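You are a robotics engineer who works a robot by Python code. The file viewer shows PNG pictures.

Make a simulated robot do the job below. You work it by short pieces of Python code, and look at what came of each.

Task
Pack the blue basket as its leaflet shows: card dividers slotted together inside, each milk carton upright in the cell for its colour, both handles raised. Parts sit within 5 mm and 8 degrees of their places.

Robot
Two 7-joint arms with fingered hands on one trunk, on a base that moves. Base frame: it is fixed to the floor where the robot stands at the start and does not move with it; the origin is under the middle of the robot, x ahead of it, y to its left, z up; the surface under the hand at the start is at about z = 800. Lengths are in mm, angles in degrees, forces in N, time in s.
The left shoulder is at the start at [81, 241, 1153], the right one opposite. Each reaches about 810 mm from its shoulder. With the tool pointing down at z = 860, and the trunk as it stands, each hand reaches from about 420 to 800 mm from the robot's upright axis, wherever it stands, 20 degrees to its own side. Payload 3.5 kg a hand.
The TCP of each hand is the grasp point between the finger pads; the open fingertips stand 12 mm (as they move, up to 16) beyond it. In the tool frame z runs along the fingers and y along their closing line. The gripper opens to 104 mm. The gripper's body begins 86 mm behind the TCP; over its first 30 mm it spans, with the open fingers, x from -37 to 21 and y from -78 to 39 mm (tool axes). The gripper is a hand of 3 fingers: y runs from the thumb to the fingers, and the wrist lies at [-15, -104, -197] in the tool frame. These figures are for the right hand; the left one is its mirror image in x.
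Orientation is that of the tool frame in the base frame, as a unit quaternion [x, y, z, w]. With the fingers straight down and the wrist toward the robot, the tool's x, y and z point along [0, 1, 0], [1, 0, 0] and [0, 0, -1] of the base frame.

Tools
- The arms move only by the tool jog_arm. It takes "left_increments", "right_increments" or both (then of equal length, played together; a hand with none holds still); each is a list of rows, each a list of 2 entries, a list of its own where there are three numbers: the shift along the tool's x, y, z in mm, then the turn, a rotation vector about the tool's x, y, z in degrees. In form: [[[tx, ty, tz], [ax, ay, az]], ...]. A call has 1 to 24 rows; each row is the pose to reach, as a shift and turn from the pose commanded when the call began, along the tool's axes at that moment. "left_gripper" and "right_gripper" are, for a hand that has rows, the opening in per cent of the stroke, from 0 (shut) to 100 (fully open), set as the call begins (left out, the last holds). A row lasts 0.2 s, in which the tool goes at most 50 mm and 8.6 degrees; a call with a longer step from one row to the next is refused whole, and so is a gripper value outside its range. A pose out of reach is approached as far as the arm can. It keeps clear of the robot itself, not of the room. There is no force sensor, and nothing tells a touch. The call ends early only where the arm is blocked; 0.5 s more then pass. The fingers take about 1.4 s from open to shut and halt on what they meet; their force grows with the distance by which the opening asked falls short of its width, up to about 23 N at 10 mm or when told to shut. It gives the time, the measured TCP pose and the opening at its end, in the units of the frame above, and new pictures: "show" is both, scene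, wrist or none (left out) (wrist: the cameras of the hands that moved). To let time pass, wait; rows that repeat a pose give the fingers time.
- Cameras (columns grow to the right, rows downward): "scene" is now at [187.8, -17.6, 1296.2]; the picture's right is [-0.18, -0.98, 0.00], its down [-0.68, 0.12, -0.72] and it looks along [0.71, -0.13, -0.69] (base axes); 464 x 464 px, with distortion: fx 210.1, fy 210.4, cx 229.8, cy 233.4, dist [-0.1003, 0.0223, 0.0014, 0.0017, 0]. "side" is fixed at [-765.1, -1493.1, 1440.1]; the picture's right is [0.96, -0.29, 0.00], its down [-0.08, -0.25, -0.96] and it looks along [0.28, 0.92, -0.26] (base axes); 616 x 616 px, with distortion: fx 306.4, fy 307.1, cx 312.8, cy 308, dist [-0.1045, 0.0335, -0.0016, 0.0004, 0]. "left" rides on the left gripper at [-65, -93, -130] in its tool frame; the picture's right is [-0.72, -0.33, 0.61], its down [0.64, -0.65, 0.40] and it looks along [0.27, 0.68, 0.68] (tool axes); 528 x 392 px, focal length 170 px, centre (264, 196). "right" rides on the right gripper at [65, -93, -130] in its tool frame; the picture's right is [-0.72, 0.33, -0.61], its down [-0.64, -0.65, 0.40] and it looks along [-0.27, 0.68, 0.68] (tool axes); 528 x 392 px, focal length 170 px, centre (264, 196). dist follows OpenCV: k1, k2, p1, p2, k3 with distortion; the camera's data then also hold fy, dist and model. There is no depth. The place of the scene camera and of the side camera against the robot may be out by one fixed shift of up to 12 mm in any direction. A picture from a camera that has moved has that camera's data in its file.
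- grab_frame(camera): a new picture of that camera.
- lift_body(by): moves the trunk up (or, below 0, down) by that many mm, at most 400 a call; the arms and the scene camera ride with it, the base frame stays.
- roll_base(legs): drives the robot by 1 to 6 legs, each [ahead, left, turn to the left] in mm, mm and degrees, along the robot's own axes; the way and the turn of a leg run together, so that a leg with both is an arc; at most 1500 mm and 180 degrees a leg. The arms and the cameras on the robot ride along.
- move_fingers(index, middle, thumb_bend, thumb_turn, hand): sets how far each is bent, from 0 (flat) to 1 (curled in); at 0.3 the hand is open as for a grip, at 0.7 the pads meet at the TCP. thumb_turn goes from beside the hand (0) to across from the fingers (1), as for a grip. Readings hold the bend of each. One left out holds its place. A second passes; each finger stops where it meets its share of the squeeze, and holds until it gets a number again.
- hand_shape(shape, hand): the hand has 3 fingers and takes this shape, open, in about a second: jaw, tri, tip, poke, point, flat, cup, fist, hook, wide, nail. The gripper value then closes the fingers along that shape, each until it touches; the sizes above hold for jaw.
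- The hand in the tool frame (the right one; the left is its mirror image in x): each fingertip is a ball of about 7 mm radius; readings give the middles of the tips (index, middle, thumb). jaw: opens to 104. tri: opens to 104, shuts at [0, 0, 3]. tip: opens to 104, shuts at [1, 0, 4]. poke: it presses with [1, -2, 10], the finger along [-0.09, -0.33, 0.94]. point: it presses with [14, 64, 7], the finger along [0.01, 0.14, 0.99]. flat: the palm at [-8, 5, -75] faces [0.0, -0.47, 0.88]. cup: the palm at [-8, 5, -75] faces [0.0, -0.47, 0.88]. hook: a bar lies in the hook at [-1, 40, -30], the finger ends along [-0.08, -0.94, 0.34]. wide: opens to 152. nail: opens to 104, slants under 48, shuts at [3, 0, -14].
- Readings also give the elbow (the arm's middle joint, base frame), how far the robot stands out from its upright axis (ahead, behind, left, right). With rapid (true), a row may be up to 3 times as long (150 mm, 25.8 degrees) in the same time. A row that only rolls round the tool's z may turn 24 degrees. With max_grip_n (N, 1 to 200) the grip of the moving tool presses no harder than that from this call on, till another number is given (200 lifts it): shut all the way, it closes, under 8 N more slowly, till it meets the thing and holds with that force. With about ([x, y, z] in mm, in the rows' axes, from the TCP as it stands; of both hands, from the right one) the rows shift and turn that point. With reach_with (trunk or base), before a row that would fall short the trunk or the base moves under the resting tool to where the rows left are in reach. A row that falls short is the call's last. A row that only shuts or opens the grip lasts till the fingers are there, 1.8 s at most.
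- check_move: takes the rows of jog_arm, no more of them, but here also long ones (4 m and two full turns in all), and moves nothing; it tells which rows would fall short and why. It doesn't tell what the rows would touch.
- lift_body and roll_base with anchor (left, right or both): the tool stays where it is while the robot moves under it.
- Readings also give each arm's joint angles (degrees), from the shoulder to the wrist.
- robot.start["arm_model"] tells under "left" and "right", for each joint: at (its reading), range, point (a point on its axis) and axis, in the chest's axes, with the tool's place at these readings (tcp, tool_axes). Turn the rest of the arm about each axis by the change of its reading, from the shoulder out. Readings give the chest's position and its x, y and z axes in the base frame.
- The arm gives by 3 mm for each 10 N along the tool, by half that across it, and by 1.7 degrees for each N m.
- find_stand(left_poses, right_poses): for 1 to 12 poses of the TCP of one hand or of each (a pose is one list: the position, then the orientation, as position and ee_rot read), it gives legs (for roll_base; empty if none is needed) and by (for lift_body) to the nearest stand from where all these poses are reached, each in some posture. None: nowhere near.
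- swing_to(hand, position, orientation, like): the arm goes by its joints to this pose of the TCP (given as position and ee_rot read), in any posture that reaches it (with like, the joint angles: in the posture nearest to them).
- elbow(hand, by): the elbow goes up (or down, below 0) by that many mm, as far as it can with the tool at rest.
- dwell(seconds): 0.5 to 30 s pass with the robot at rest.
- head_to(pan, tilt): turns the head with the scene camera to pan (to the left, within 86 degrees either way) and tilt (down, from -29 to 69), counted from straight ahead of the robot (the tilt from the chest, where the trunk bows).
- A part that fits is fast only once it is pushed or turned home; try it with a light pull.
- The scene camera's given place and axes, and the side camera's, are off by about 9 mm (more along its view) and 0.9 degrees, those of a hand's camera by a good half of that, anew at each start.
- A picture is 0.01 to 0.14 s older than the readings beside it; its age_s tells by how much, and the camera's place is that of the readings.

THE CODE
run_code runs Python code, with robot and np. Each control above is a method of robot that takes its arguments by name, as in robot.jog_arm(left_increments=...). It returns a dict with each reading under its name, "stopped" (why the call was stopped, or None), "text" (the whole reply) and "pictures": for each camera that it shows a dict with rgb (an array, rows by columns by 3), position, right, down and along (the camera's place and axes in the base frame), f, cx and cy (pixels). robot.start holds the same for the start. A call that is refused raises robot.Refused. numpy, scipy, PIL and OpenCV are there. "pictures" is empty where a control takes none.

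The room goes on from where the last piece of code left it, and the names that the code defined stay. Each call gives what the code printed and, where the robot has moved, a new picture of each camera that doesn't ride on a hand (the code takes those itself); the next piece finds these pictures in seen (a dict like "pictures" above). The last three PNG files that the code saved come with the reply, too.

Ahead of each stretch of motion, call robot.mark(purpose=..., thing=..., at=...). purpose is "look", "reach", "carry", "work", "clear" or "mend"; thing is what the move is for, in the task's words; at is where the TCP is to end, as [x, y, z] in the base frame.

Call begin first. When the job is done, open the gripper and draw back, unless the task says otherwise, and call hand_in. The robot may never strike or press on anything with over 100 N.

Request:
begin()

```text
The code runs in /workdir/runs/start0.
clock: 0.0
left_position: [541.8, 147.9, 1240.1]
left_ee_rot: [0.707, 0.707, 0.0, 0.0]
left_finger_gap: 103.8
left_shape: jaw
left_bend: [0.3, 0.3, 0.3, 0.97]
left_fingertips: [[-6.1, 58.3, 3.6], [11.3, 59.2, 4.3], [-0.5, -59.0, 1.3]]
left_joint angles: [113.7, 23.8, -51.5, 86.4, 64.7, -115.2, 49.6]
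left_elbow: [354.8, 343.1, 1239.5]
right_position: [392.2, -234.9, 1128.1]
right_ee_rot: [0.707, 0.707, 0.0, 0.0]
right_finger_gap: 103.7
right_shape: jaw
right_bend: [0.3, 0.3, 0.3, 0.97]
right_fingertips: [[5.6, 58.3, 3.2], [-11.2, 59.5, 4.3], [0.0, -59.0, 2.5]]
right_joint angles: [97.2, 55.5, -41.0, 136.5, 85.1, -115.2, 70.5]
right_elbow: [268.1, -478.6, 1169.1]
trunk travel left (down, up): [-250.0, 504.0]
robot x, y, heading: [3.6, -0.2, -0.0]
stands out: [618.0, 240.0, 419.0, 550.0]
chest position: [61.8, -1.2, 1155.9]
chest axes: [[0.9853, 0.0, -0.1709], [0.0, 1.0, 0.0], [0.1709, 0.0, 0.9853]]
head pan, tilt: [-10.1, 43.9]
at 0 s; pictures: scene, side
```

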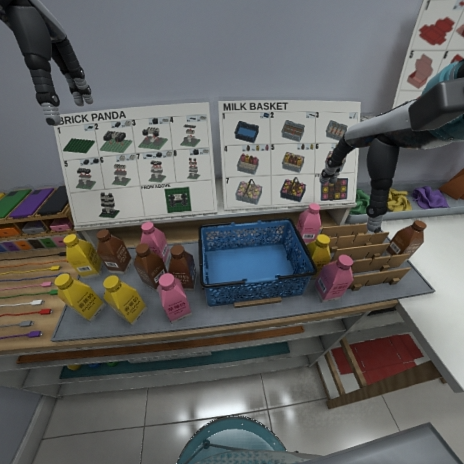

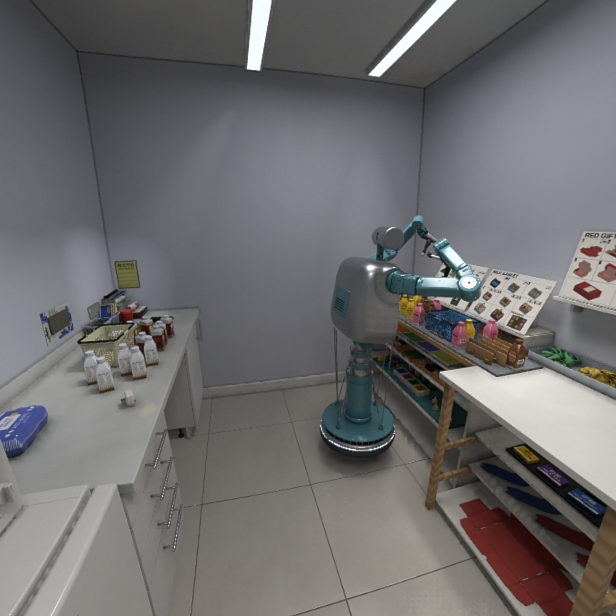

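```python
import numpy as np, cv2, json
from PIL import Image
print(robot.start.keys())
print({k:(v if k not in('pictures',) else {c:{a:(b if a!='rgb' else b.shape) for a,b in p.items()} for c,p in v.items()}) for k,v in robot.start.items() if k!='text'})
def save(name,img,crop=None,s=1):
    if crop: img=img[crop[1]:crop[3],crop[0]:crop[2]]
    if s!=1: img=cv2.resize(img,None,fx=s,fy=s,interpolation=cv2.INTER_CUBIC)
    Image.fromarray(img).save(name)
sc=robot.start['pictures']['scene']['rgb']
save('a.png',sc,(210,90,370,215),7)
save('b.png',sc,(30,190,450,350),3.5)
r=robot.grab_frame(camera='right'); print(r.keys())
l=robot.grab_frame(camera='left')
save('c.png',np.vstack([l['pictures']['left']['rgb'],r['pictures']['right']['rgb']]),s=2)
```

```text
dict_keys(['stopped', 'text', 'clock', 'left_position', 'left_ee_rot', 'left_finger_gap', 'left_shape', 'left_bend', 'left_fingertips', 'left_joint angles', 'left_elbow', 'right_position', 'right_ee_rot', 'right_finger_gap', 'right_shape', 'right_bend', 'right_fingertips', 'right_joint angles', 'right_elbow', 'trunk travel left (down, up)', 'robot x, y, heading', 'stands out', 'chest position', 'chest axes', 'head pan, tilt', 'pictures', 'arm_model'])
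{'stopped': None, 'clock': 0.0, 'left_position': [541.8, 147.9, 1240.1], 'left_ee_rot': [0.707, 0.707, 0.0, 0.0], 'left_finger_gap': 103.8, 'left_shape': 'jaw', 'left_bend': [0.3, 0.3, 0.3, 0.97], 'left_fingertips': [[-6.1, 58.3, 3.6], [11.3, 59.2, 4.3], [-0.5, -59.0, 1.3]], 'left_joint angles': [113.7, 23.8, -51.5, 86.4, 64.7, -115.2, 49.6], 'left_elbow': [354.8, 343.1, 1239.5], 'right_position': [392.2, -234.9, 1128.1], 'right_ee_rot': [0.707, 0.707, 0.0, 0.0], 'right_finger_gap': 103.7, 'right_shape': 'jaw', 'right_bend': [0.3, 0.3, 0.3, 0.97], 'right_fingertips': [[5.6, 58.3, 3.2], [-11.2, 59.5, 4.3], [0.0, -59.0, 2.5]], 'right_joint angles': [97.2, 55.5, -41.0, 136.5, 85.1, -115.2, 70.5], 'right_elbow': [268.1, -478.6, 1169.1], 'trunk travel left (down, up)': [-250.0, 504.0], 'robot x, y, heading': [3.6, -0.2, -0.0], 'stands out': [618.0, 240.0, 419.0, 550.0], 'chest position': [61.8, -1.2, 1155.9], 'chest axes': [[0.9853, 0.0, -0.1709], [0.0, 1.0, 0.0], [0.1709, 0.0, 0.9853]], 'head pan, tilt': [-10.1, 43.9], 'pictures': {'scene': {'position': array([ 187.8,  -17.6, 1296.2]), 'right': array([-0.1762, -0.9844,  0.    ]), 'down': array([-0.6826,  0.1222, -0.7206]), 'along': array([ 0.7093, -0.127 , -0.6934]), 'f': 210.1, 'cx': 229.8, 'cy': 233.4, 'fy': 210.4, 'dist': array([-0.1003,  0.0223,  0.0014,  0.0017,  0.    ]), 'model': 'radial', 'age_s': 0.044, 'rgb': (464, 464, 3)}, 'right': {'position': array([ 299.1, -168.9, 1258. ]), 'right': array([ 0.3261, -0.7197,  0.6129]), 'down': array([-0.6539, -0.6399, -0.4036]), 'along': array([ 0.6827, -0.2691, -0.6794]), 'f': 170.2, 'cx': 264.0, 'cy': 196.0, 'age_s': 0.038, 'rgb': (392, 528, 3)}, 'left': {'position': array([ 449. ,   82.4, 1370.1]), 'right': array([-0.3259, -0.7194, -0.6133]), 'down': array([-0.6533,  0.6403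, -0.404 ]), 'along': array([ 0.6833,  0.2691, -0.6788]), 'f': 170.2, 'cx': 264.0, 'cy': 196.0, 'age_s': 0.033, 'rgb': (392, 528, 3)}, 'side': {'position': array([ -765.1, -1493.1,  1440.1]), 'right': array([ 0.956 , -0.2933,  0.    ]), 'down': array([-0.0773, -0.252 , -0.9646]), 'along': array([ 0.2829,  0.9222, -0.2636]), 'f': 306.4, 'cx': 312.8, 'cy': 308.0, 'fy': 307.1, 'dist': array([-0.1045,  0.0335, -0.0016,  0.0004,  0.    ]), 'model': 'radial', 'age_s': 0.075, 'rgb': (616, 616, 3)}}, 'arm_model': {'left': {'at': [113.75, 23.85, -51.5, 86.42, 64.75, -115.17, 49.59], 'range': [[-66.0, 170.0], [-23.0, 147.0], [-147.0, 147.0], [2.0, 144.0], [-164.0, 164.0], [-115.0, 115.0], [-172.0, 172.0]], 'point': [[20.0, 173.5, 0.0], [20.0, 240.5, 0.0], [95.8, 277.1, 33.3], [273.6, 341.9, 131.1], [305.7, 293.4, 204.5], [322.9, 162.9, 340.5], [363.1, 162.9, 302.9]], 'axis': [[0.0, -1.0, 0.0], [-0.4027, 0.0, 0.9153], [-0.8372, -0.4043, -0.3683], [0.5455, -0.5693, -0.615], [-0.0912, 0.6892, -0.7188], [-0.5208, -0.6483, -0.5555], [-0.7295, -0.0001, 0.684]], 'slides': [False, False, False, False, False, False, False], 'tcp': [459.6, 147.8, 164.1], 'tool_axes': [[-0.0001, 1.0, 0.0], [0.9853, 0.0001, 0.1709], [0.1709, 0.0001, -0.9853]]}, 'right': {'at': [97.22, 55.48, -40.97, 136.47, 85.12, -115.17, 70.51], 'range': [[-66.0, 170.0], [-23.0, 147.0], [-147.0, 147.0], [2.0, 144.0], [-164.0, 164.0], [-115.0, 115.0], [-172.0, 172.0]], 'point': [[20.0, -173.5, 0.0], [20.0, -240.5, 0.0], [70.9, -315.1, 6.4], [202.2, -478.3, 44.9], [213.3, -410.9, 108.9], [193.6, -249.4, 205.6], [233.8, -249.4, 168.0]], 'axis': [[0.0, -1.0, 0.0], [0.1256, 0.0, -0.9921], [0.5622, -0.8239, 0.0712], [-0.6995, -0.4279, 0.5723], [-0.1038, 0.8533, 0.511], [0.6449, -0.3334, 0.6877], [0.7294, 0.0, -0.6841]], 'slides':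 [False, False, False, False, False, False, False], 'tcp': [330.3, -234.3, 29.1], 'tool_axes': [[-0.0002, 1.0, -0.0001], [0.9853, 0.0002, 0.1709], [0.1709, -0.0001, -0.9853]]}}}
dict_keys(['stopped', 'text', 'taken', 'pictures'])
at 0 s; pictures: a.png, b.png, c.png
```

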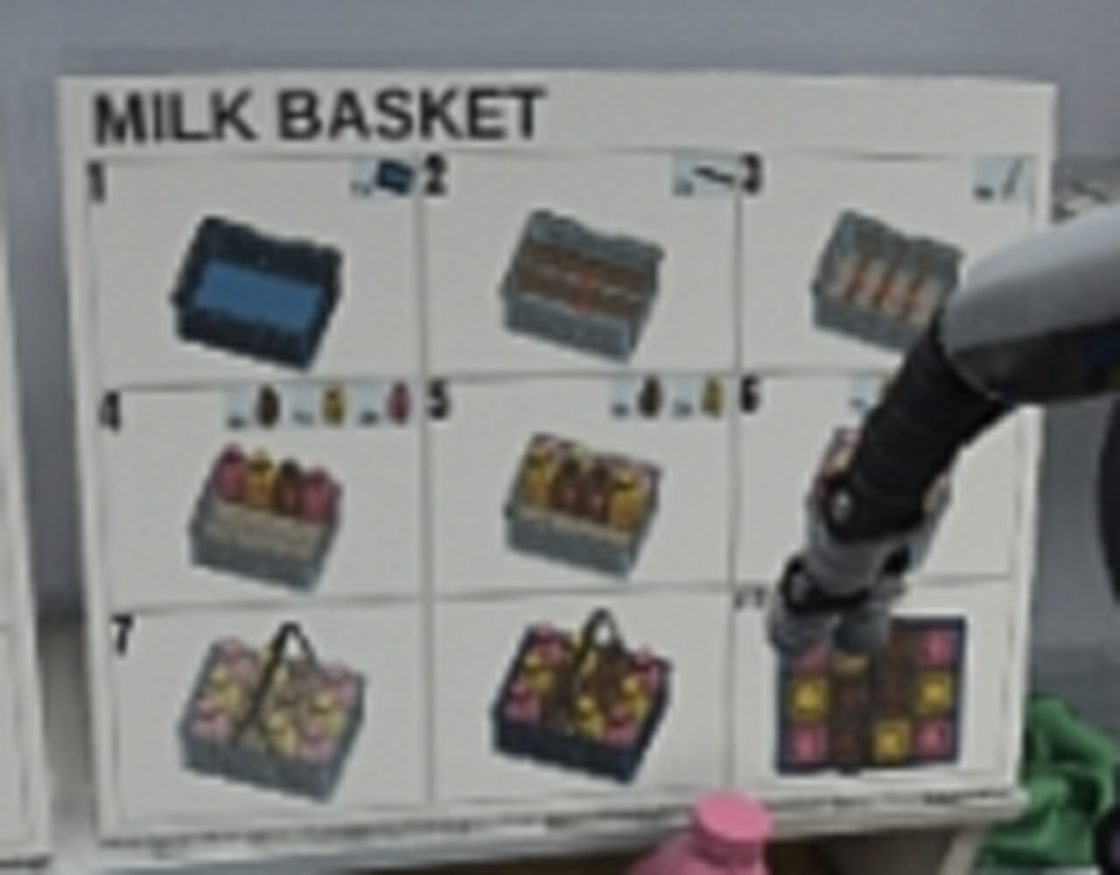

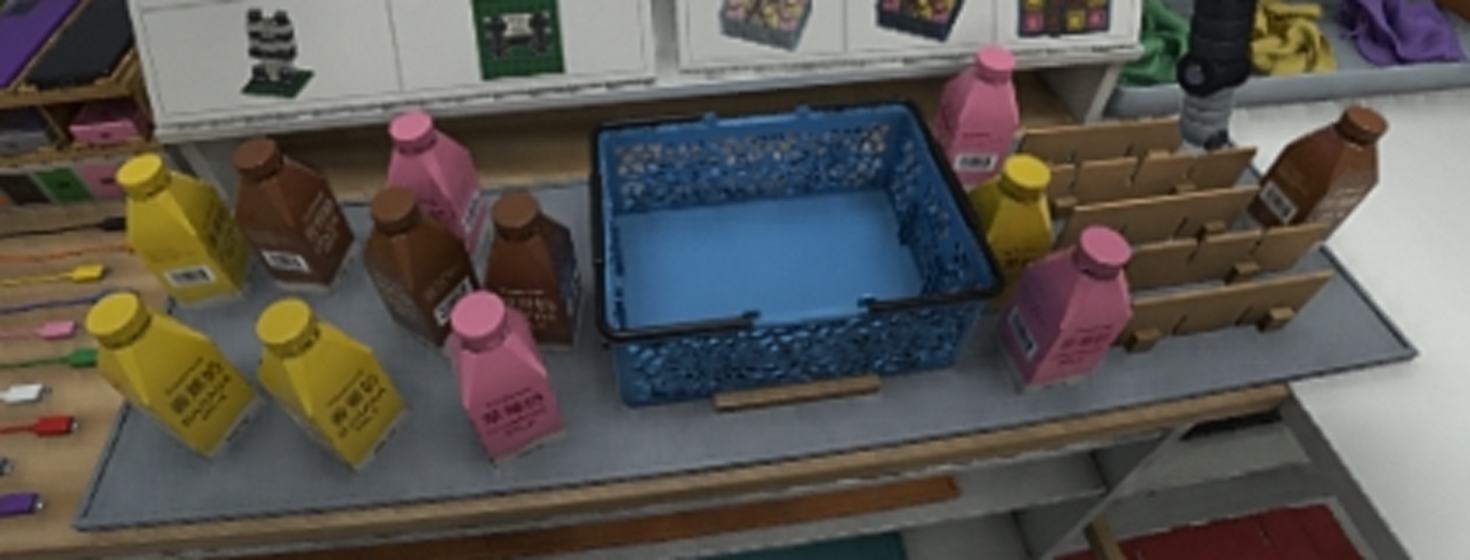

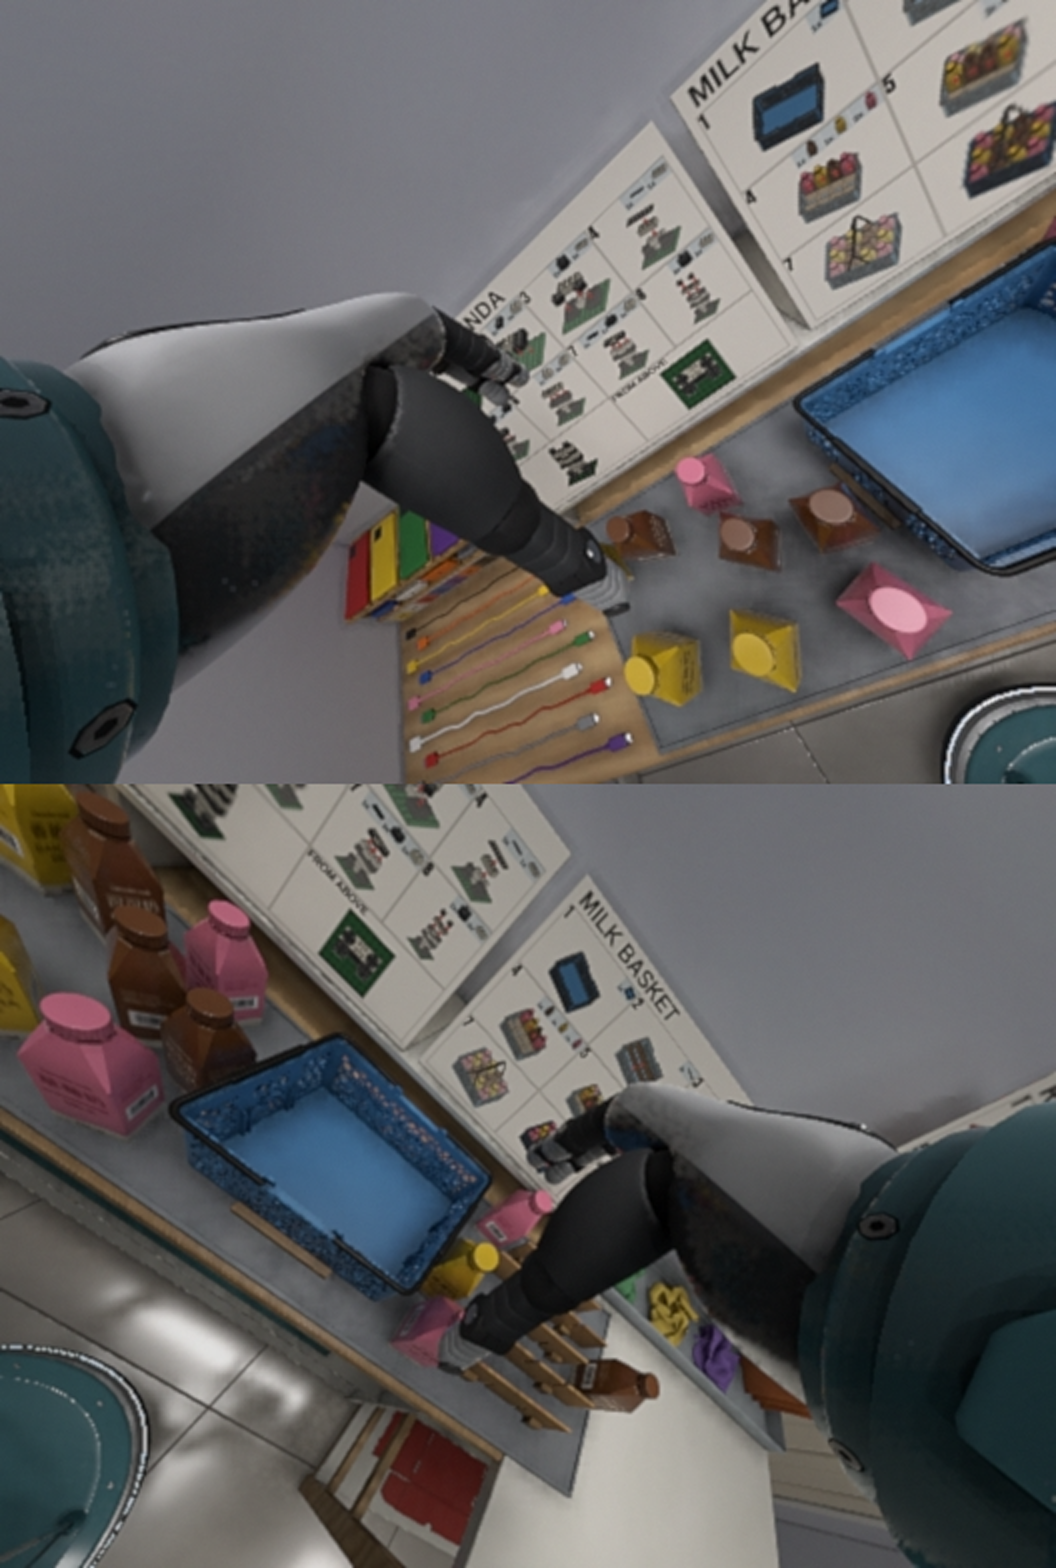

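```python
P0=robot.start['pictures']
sc=P0['scene']['rgb']
save('a.png',sc,(290,195,440,315),8)
save('b.png',sc,(185,205,330,320),8)
save('c.png',P0['side']['rgb'],(380,250,580,400),6)
```

```text
at 0 s; pictures: a.png, b.png, c.png
```

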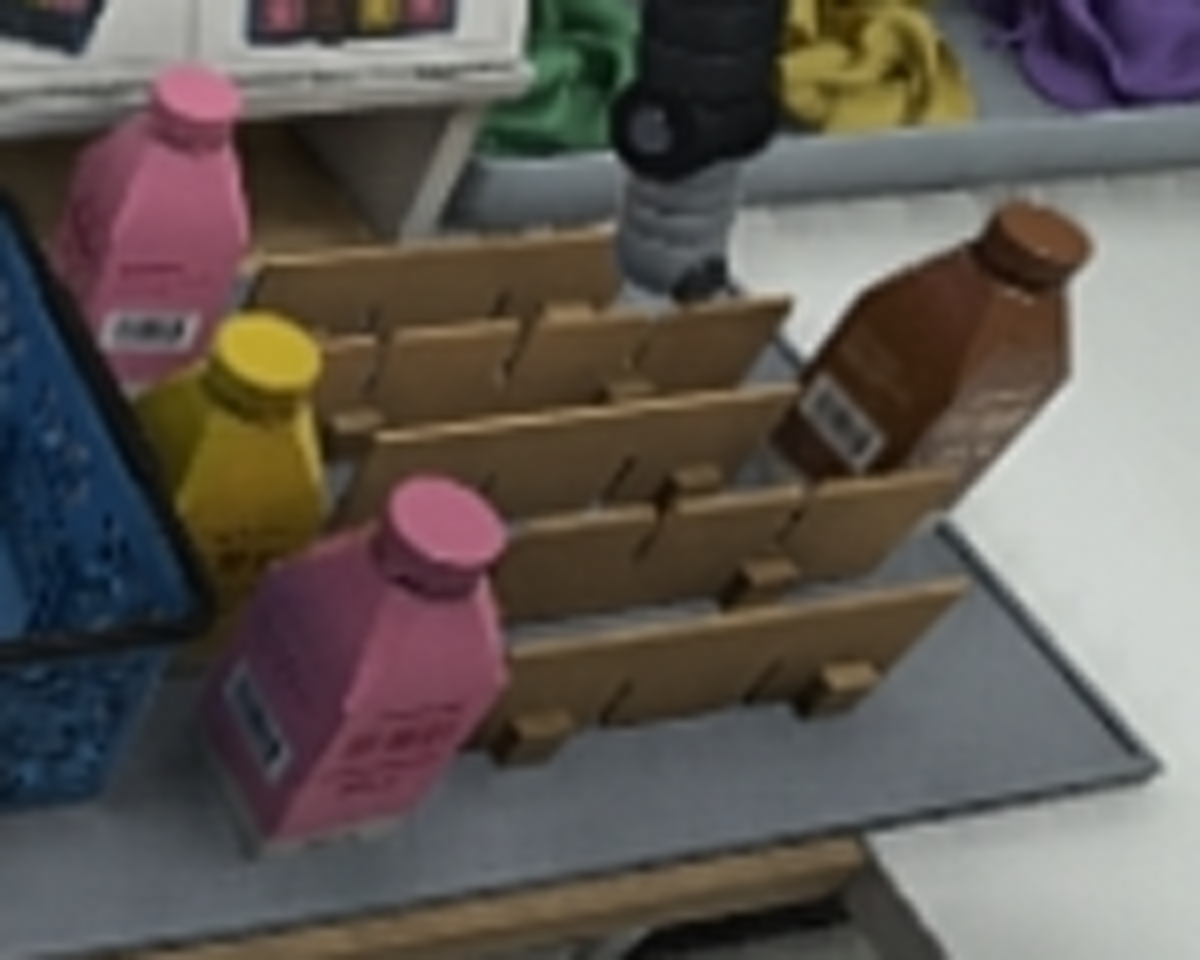

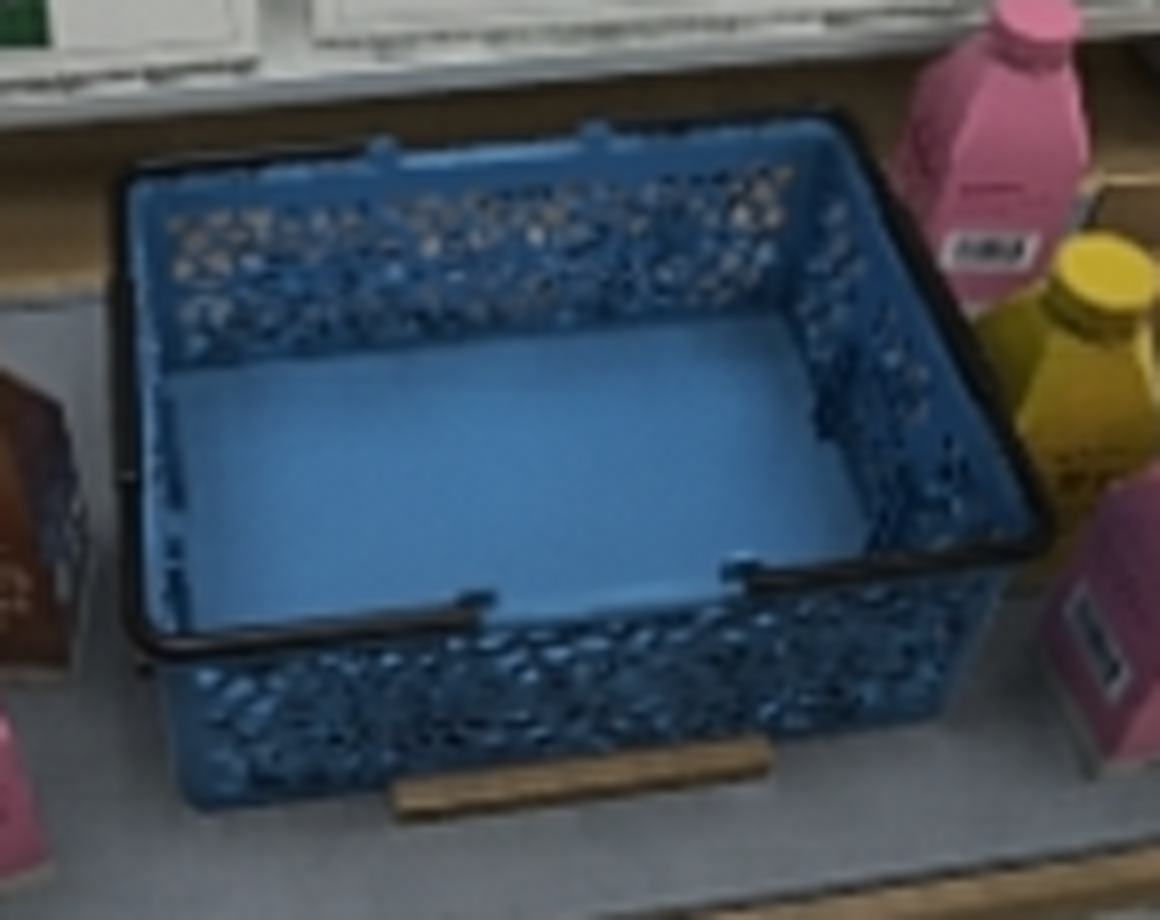

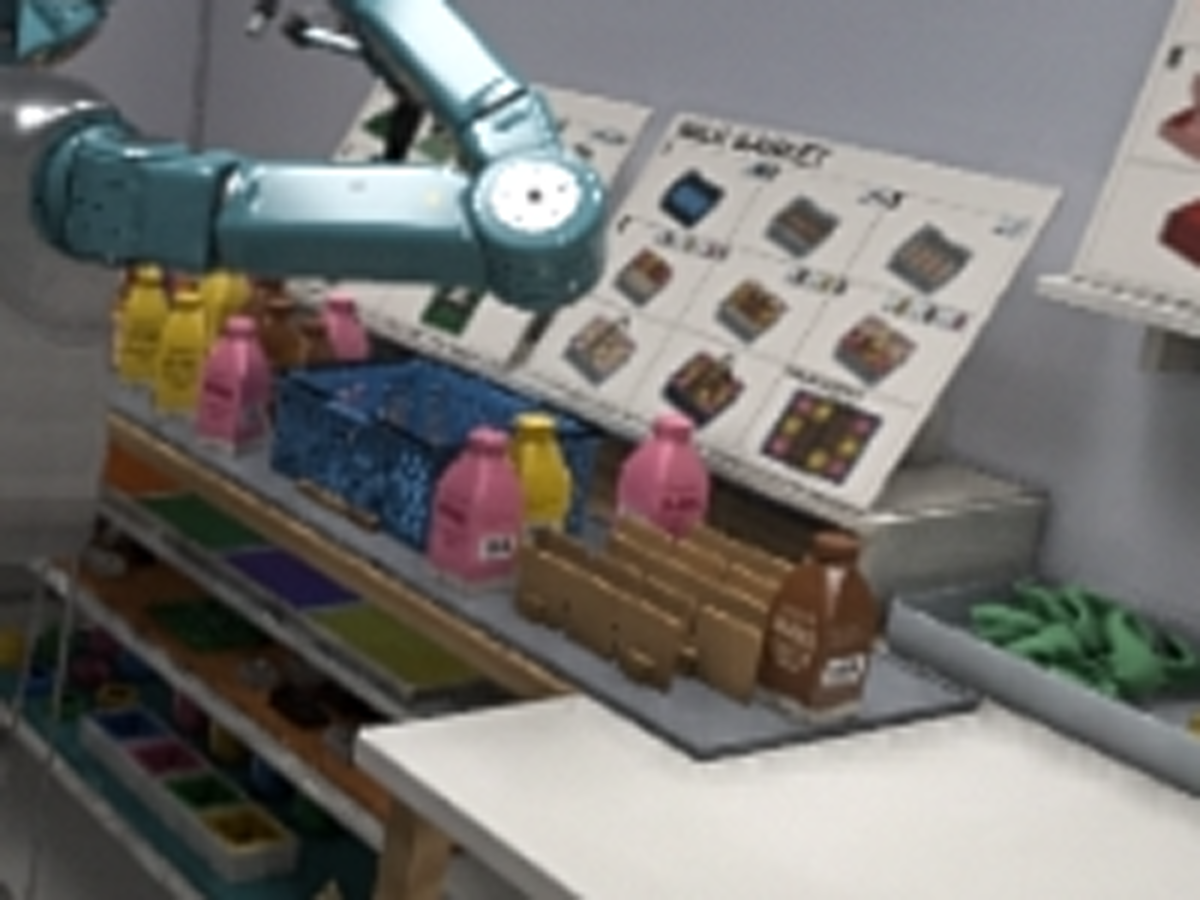

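```python
from scipy.spatial.transform import Rotation as Rot
from scipy.optimize import least_squares
def camR(c): return np.array([c['right'],c['down'],c['along']],float)
def proj(c,P):
    P=np.asarray(P,float); sh=P.shape[:-1]
    q=(P.reshape(-1,3)-np.array(c['position']))@camR(c).T
    x=q[:,0]/q[:,2]; y=q[:,1]/q[:,2]
    if 'dist' in c:
        k1,k2,p1,p2,k3=c['dist']; r2=x*x+y*y; k=1+k1*r2+k2*r2*r2+k3*r2**3
        x,y=x*k+2*p1*x*y+p2*(r2+2*x*x), y*k+p1*(r2+2*y*y)+2*p2*x*y
    u=c['f']*x+c['cx']; v=c.get('fy',c['f'])*y+c['cy']
    u[q[:,2]<=0]=-1e4
    return np.stack([u,v],-1).reshape(*sh,2)
def ray(c,uv):
    x=(uv[0]-c['cx'])/c['f']; y=(uv[1]-c['cy'])/c.get('fy',c['f'])
    if 'dist' in c:
        k1,k2,p1,p2,k3=c['dist']; x0,y0=x,y
        for i in range(50):
            r2=x*x+y*y; k=1+k1*r2+k2*r2*r2+k3*r2**3
            x,y=(x0-(2*p1*x*y+p2*(r2+2*x*x)))/k,(y0-(p1*(r2+2*y*y)+2*p2*x*y))/k
    d=np.array([x,y,1])@camR(c); return d/np.linalg.norm(d)
def onz(c,uv,z):
    d=ray(c,uv); p=np.array(c['position'],float); return p+d*(z-p[2])/d[2]
def onplane(c,uv,p0,n):
    d=ray(c,uv); p=np.array(c['position'],float); n=np.array(n,float); return p+d*((np.array(p0)-p)@n)/(d@n)
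def tri(obs):
    A=np.zeros((3,3)); b=np.zeros(3)
    for c,uv in obs:
        d=ray(c,uv); M=np.eye(3)-np.outer(d,d); A+=M; b+=M@np.array(c['position'],float)
    P=np.linalg.solve(A,b); return P,[np.round(proj(c,P)-np.array(uv),1) for c,uv in obs]
def rect(c,z,xr,yr,s=2,grid=50):
    xs=np.arange(xr[1],xr[0],-1/s); ys=np.arange(yr[1],yr[0],-1/s)
    X,Y=np.meshgrid(xs,ys,indexing='ij'); uv=proj(c,np.stack([X,Y,np.full_like(X,z)],-1)).astype(np.float32)
    im=cv2.remap(c['rgb'],uv[...,0],uv[...,1],cv2.INTER_CUBIC)
    if grid:
        ov=im.copy()
        for x in range(int(np.ceil(xr[0]/grid)*grid),int(xr[1]),grid):
            r=int(round((xr[1]-x)*s)); cv2.line(ov,(0,r),(im.shape[1],r),(255,255,255),1); cv2.putText(im,str(x),(2,r-2),0,0.45,(255,255,0),1); cv2.putText(ov,str(x),(2,r-2),0,0.45,(255,255,0),1)
        for y in range(int(np.ceil(yr[0]/grid)*grid),int(yr[1]),grid):
            r=int(round((yr[1]-y)*s)); cv2.line(ov,(r,0),(r,im.shape[0]),(255,255,255),1); cv2.putText(im,str(y),(r+2,12),0,0.45,(255,255,0),1); cv2.putText(ov,str(y),(r+2,12),0,0.45,(255,255,0),1)
        im=cv2.addWeighted(im,0.7,ov,0.3,0)
    return im
def zoom(img,crop,s,gam=1.0,step=10):
    im=img[crop[1]:crop[3],crop[0]:crop[2]]
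    im=cv2.resize(im,None,fx=s,fy=s,interpolation=cv2.INTER_CUBIC)
    if gam!=1: im=(255*(im/255.)**gam).astype(np.uint8)
    im=np.ascontiguousarray(im)
    if step:
      for u in range(int(np.ceil(crop[0]/step)*step),crop[2],step):
        x=int((u-crop[0]+.5)*s); cv2.line(im,(x,0),(x,8),(255,255,0),1); cv2.putText(im,str(u),(x-10,20),0,0.4,(255,255,0),1)
      for v in range(int(np.ceil(crop[1]/step)*step),crop[3],step):
        y=int((v-crop[1]+.5)*s); cv2.line(im,(0,y),(8,y),(255,255,0),1); cv2.putText(im,str(v),(10,y+4),0,0.4,(255,255,0),1)
    return im
def unz(p,crop,s): return (crop[0]+(p[0]+.5)/s-.5, crop[1]+(p[1]+.5)/s-.5)
def sv(n,im): Image.fromarray(im).save(n)
sv('a.png',rect(P0['scene'],800,(350,850),(-650,500),1.3))
sv('b.png',zoom(P0['left']['rgb'],(300,110,528,380),5,0.8))
sv('c.png',zoom(P0['right']['rgb'],(0,0,340,370),4,0.8))
```

```text
at 0 s; pictures: a.png, b.png, c.png
```

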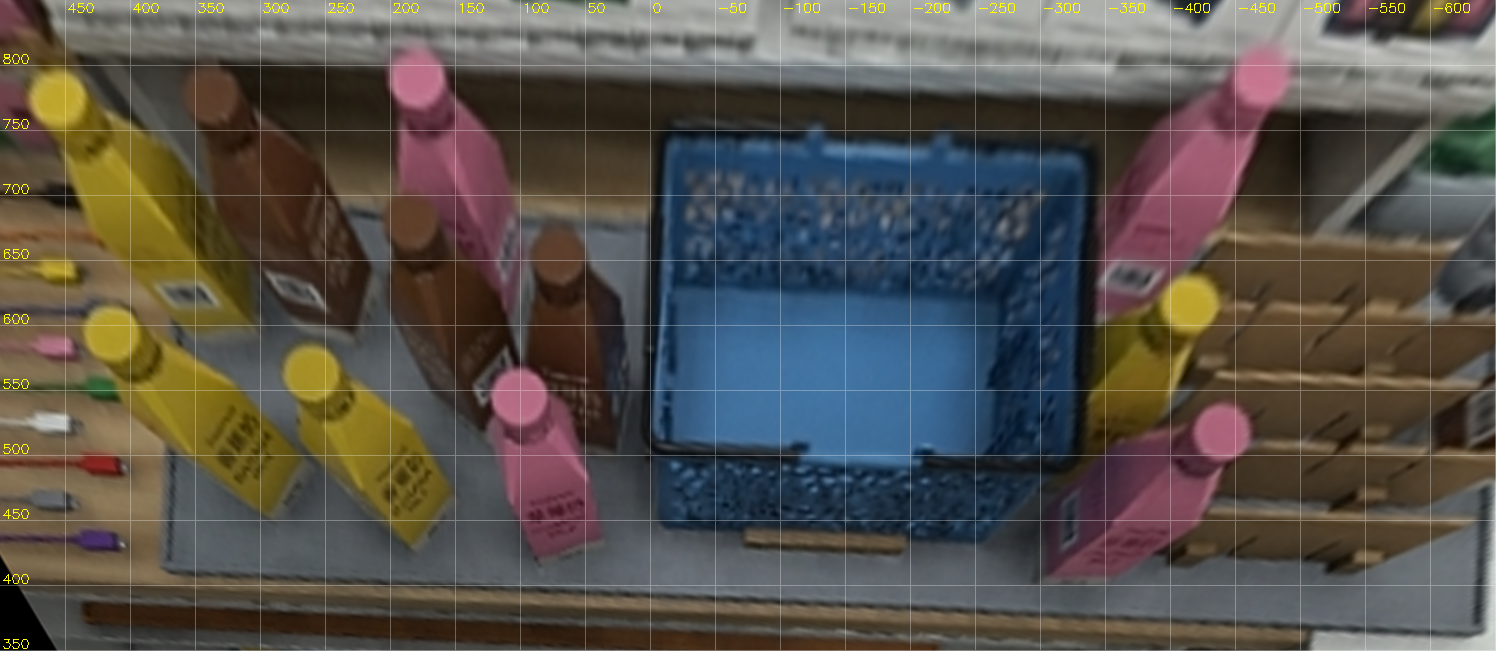

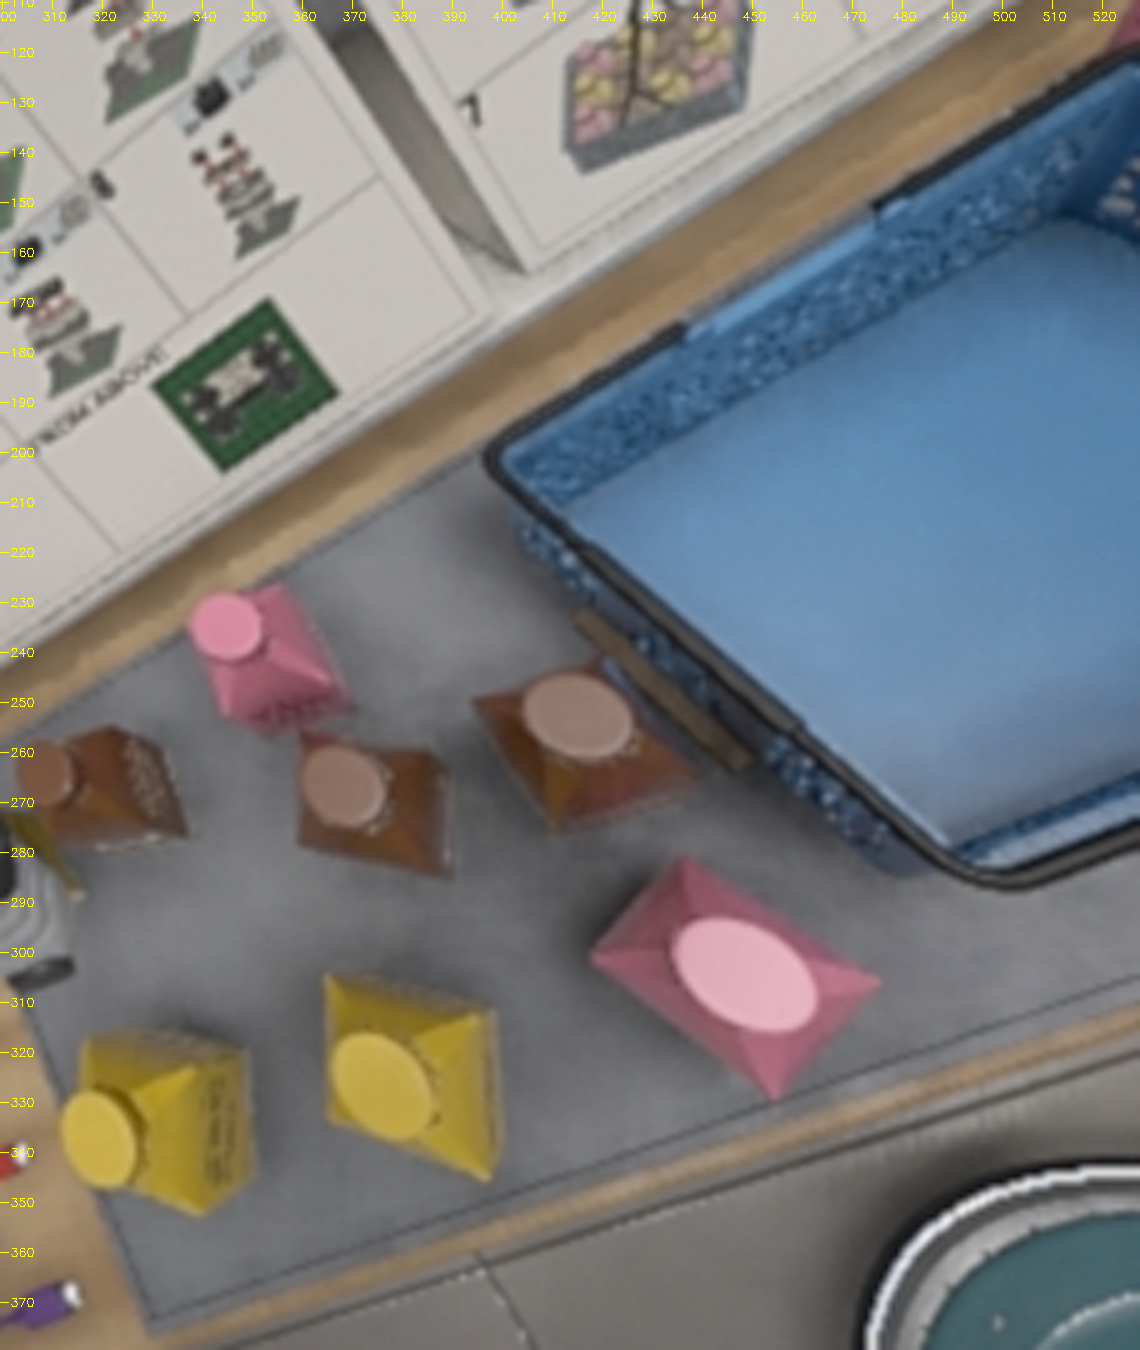

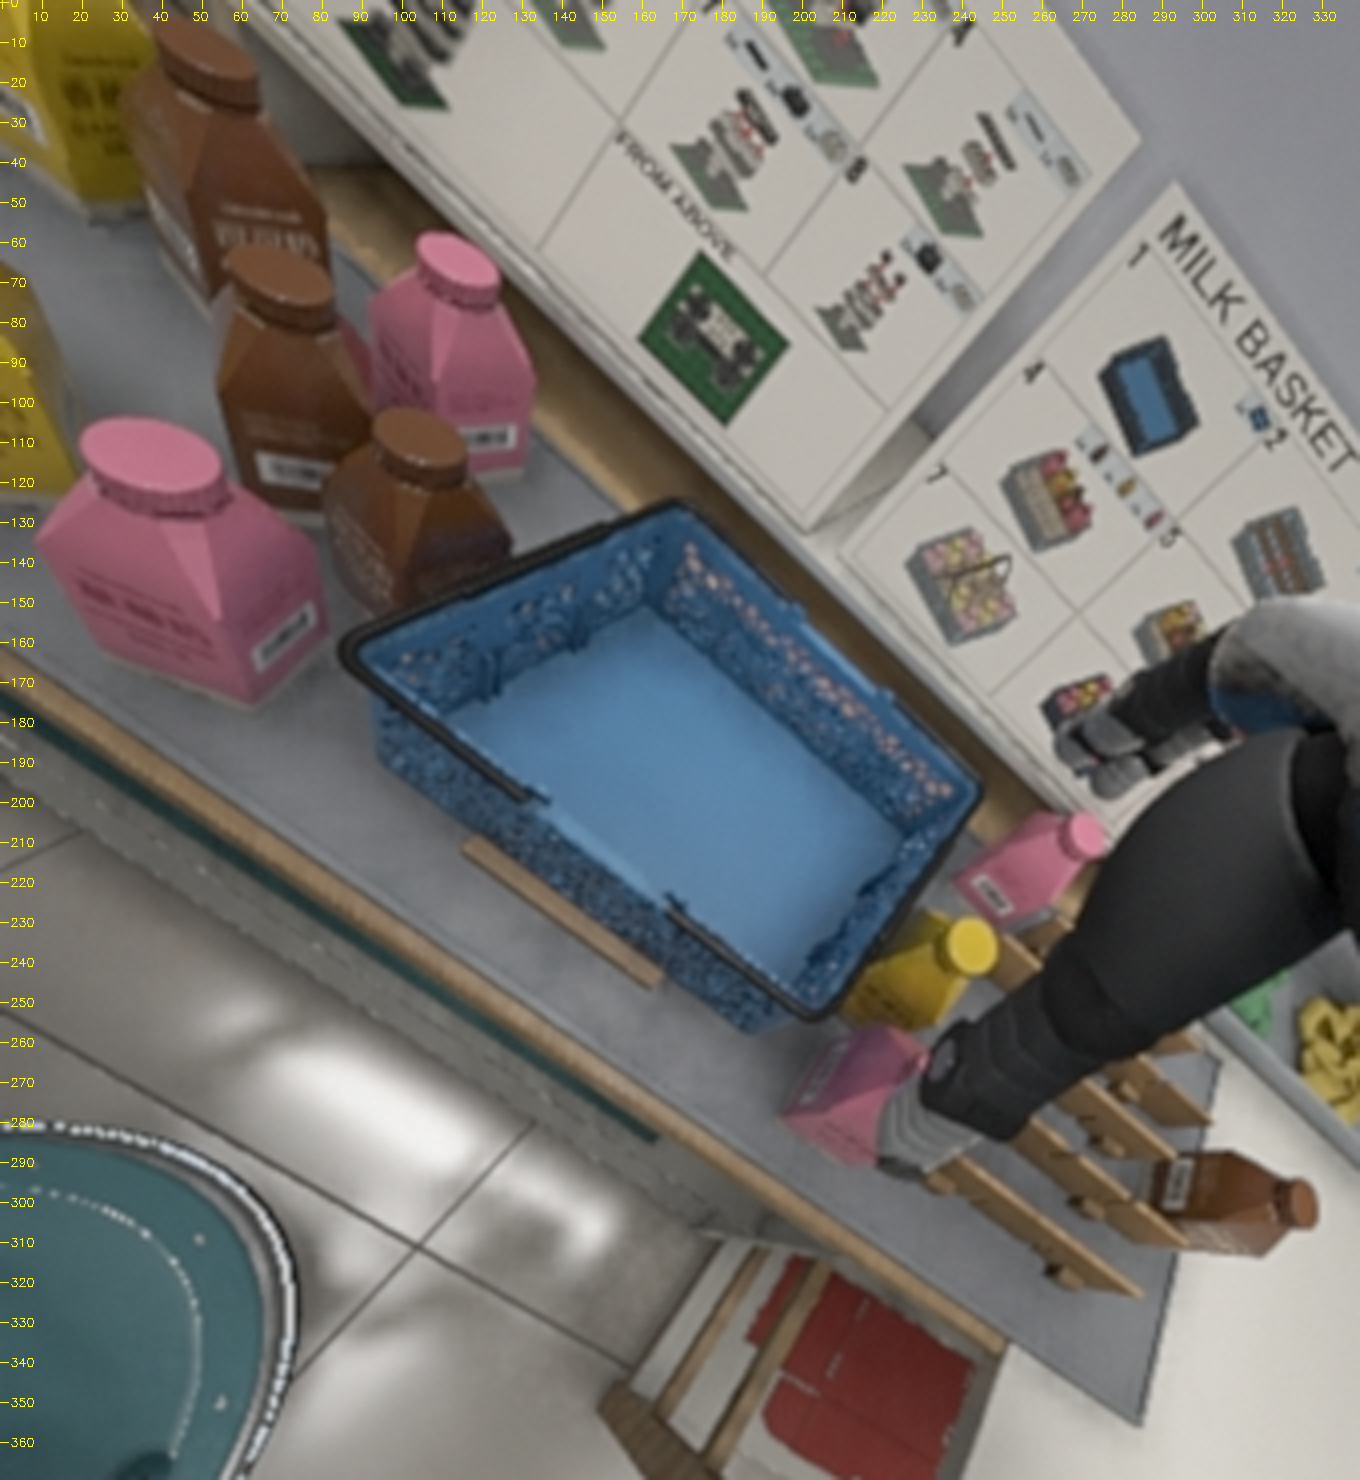

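```python
cS=((30,190),3.5); cL=((300,110),5); cR=((0,0),4); cD=((380,250),6)
capS=dict(Y1=(140,172),B1=(256,154),P1=(411,127),B2=(393,204),B3=(515,209),Y2=(113,312),Y3=(284,318),P2=(478,312),P3=(994,59),Y4=(1028,171),P4=(1104,245),B4=(1366,122),matL=(78,527),matR=(1416,353))
capL=dict(P1=(227,626),B1=(44,778),B2=(343,786),B3=(577,714),P2=(745,974),Y3=(382,1086),Y2=(100,1139),matL=(150,1335))
capR=dict(B1=(208,50),B2=(279,275),P1=(458,259),B3=(420,438),P2=(151,452),P3=(1086,833),Y4=(972,945),B4=(1303,1203),matR=(1140,1425))
capD=dict(P4=(488,432),Y4=(535,418),P3=(672,420),B4=(838,538),P2=(242,319),matR=(703,760))
for k in capS:
    obs=[(P0['scene'],unz(capS[k],*cS))]
    if k in capL: obs.append((P0['left'],unz(capL[k],*cL)))
    if k in capR: obs.append((P0['right'],unz(capR[k],*cR)))
    if len(obs)>1:
        P,e=tri(obs); print(k,P.round(1),e)
    if k in capD:
        P,e=tri(obs+[(P0['side'],unz(capD[k],*cD))]); print('   +side',P.round(1),e)
sv('a.png',zoom(P0['scene']['rgb'],(0,0,130,130),8,0.7))
sv('b.png',zoom(P0['scene']['rgb'],(300,90,440,240),7,0.7))
sv('c.png',zoom(P0['left']['rgb'],(200,140,340,320),6,0.7))
```

```text
B1 [586.7 221.6 959.7] [array([ 0. , -0.4]), array([-0.1, -0.8]), array([-1.9,  0. ])]
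P1 [594.2 112.7 960.5] [array([ 0.9, -0.5]), array([-0.6,  0.9]), array([-0. ,  0.2])]
B2 [519.3 115.9 961.6] [array([ 1. , -0.2]), array([-0.6,  0.7]), array([-0.2, -0.2])]
B3 [501.1  38.3 962.4] [array([ 1.5, -0.3]), array([-1. ,  1.6]), array([ 0.3, -0.6])]
Y2 [460.5 271.9 963.1] [array([-0.1,  0. ]), array([ 0. , -0.1])]
Y3 [439.1 166.5 966.1] [array([ 0.4, -0.1]), array([-0.2,  0.3])]
P2 [427.1  58.3 965.3] [array([ 1.5, -0.4]), array([-1.3,  0.7]), array([-1.1, -0.5])]
   +side [422.8  59.4 970.1] [array([0.3, 0.1]), array([1.4, 4.4]), array([-7.2, -2.8]), array([1.7, 0.4])]
P3 [ 579.7 -313.8  968.8] [array([1. , 1.1]), array([ 0.3, -1.5])]
   +side [ 594.2 -323.2  957.6] [array([0.5, 0.9]), array([ 1.7, -1.6]), array([-0.6,  0.5])]
Y4 [ 465.4 -278.5  971.7] [array([0.8, 0.6]), array([ 0. , -1.1])]
   +side [ 473.  -284.7  962. ] [array([0.3, 0.9]), array([ 1.3, -1.1]), array([-0.3,  0.1])]
   +side [ 408.8 -300.4  961.5] [array([-0.1,  0.7]), array([ 0.2, -0.2])]
B4 [ 445.3 -508.4  998.7] [array([-0.6, -0.1]), array([0.3, 0.5])]
   +side [ 482.  -582.5  951.2] [array([-0.5,  1.2]), array([ 3.4, -1.4]), array([-1.3,  0.9])]
matL [396.1 347.5 834.3] [array([-1.4,  0.4]), array([ 0.6, -1.1])]
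matR [ 340.2 -548.9  870. ] [array([-1.3, -0.2]), array([0.6, 1.2])]
   +side [ 352.5 -612.4  811.2] [array([-1.4,  3.2]), array([ 2.6, -0.8]), array([ 0.2, -0.5])]
at 0 s; pictures: a.png, b.png, c.png
```

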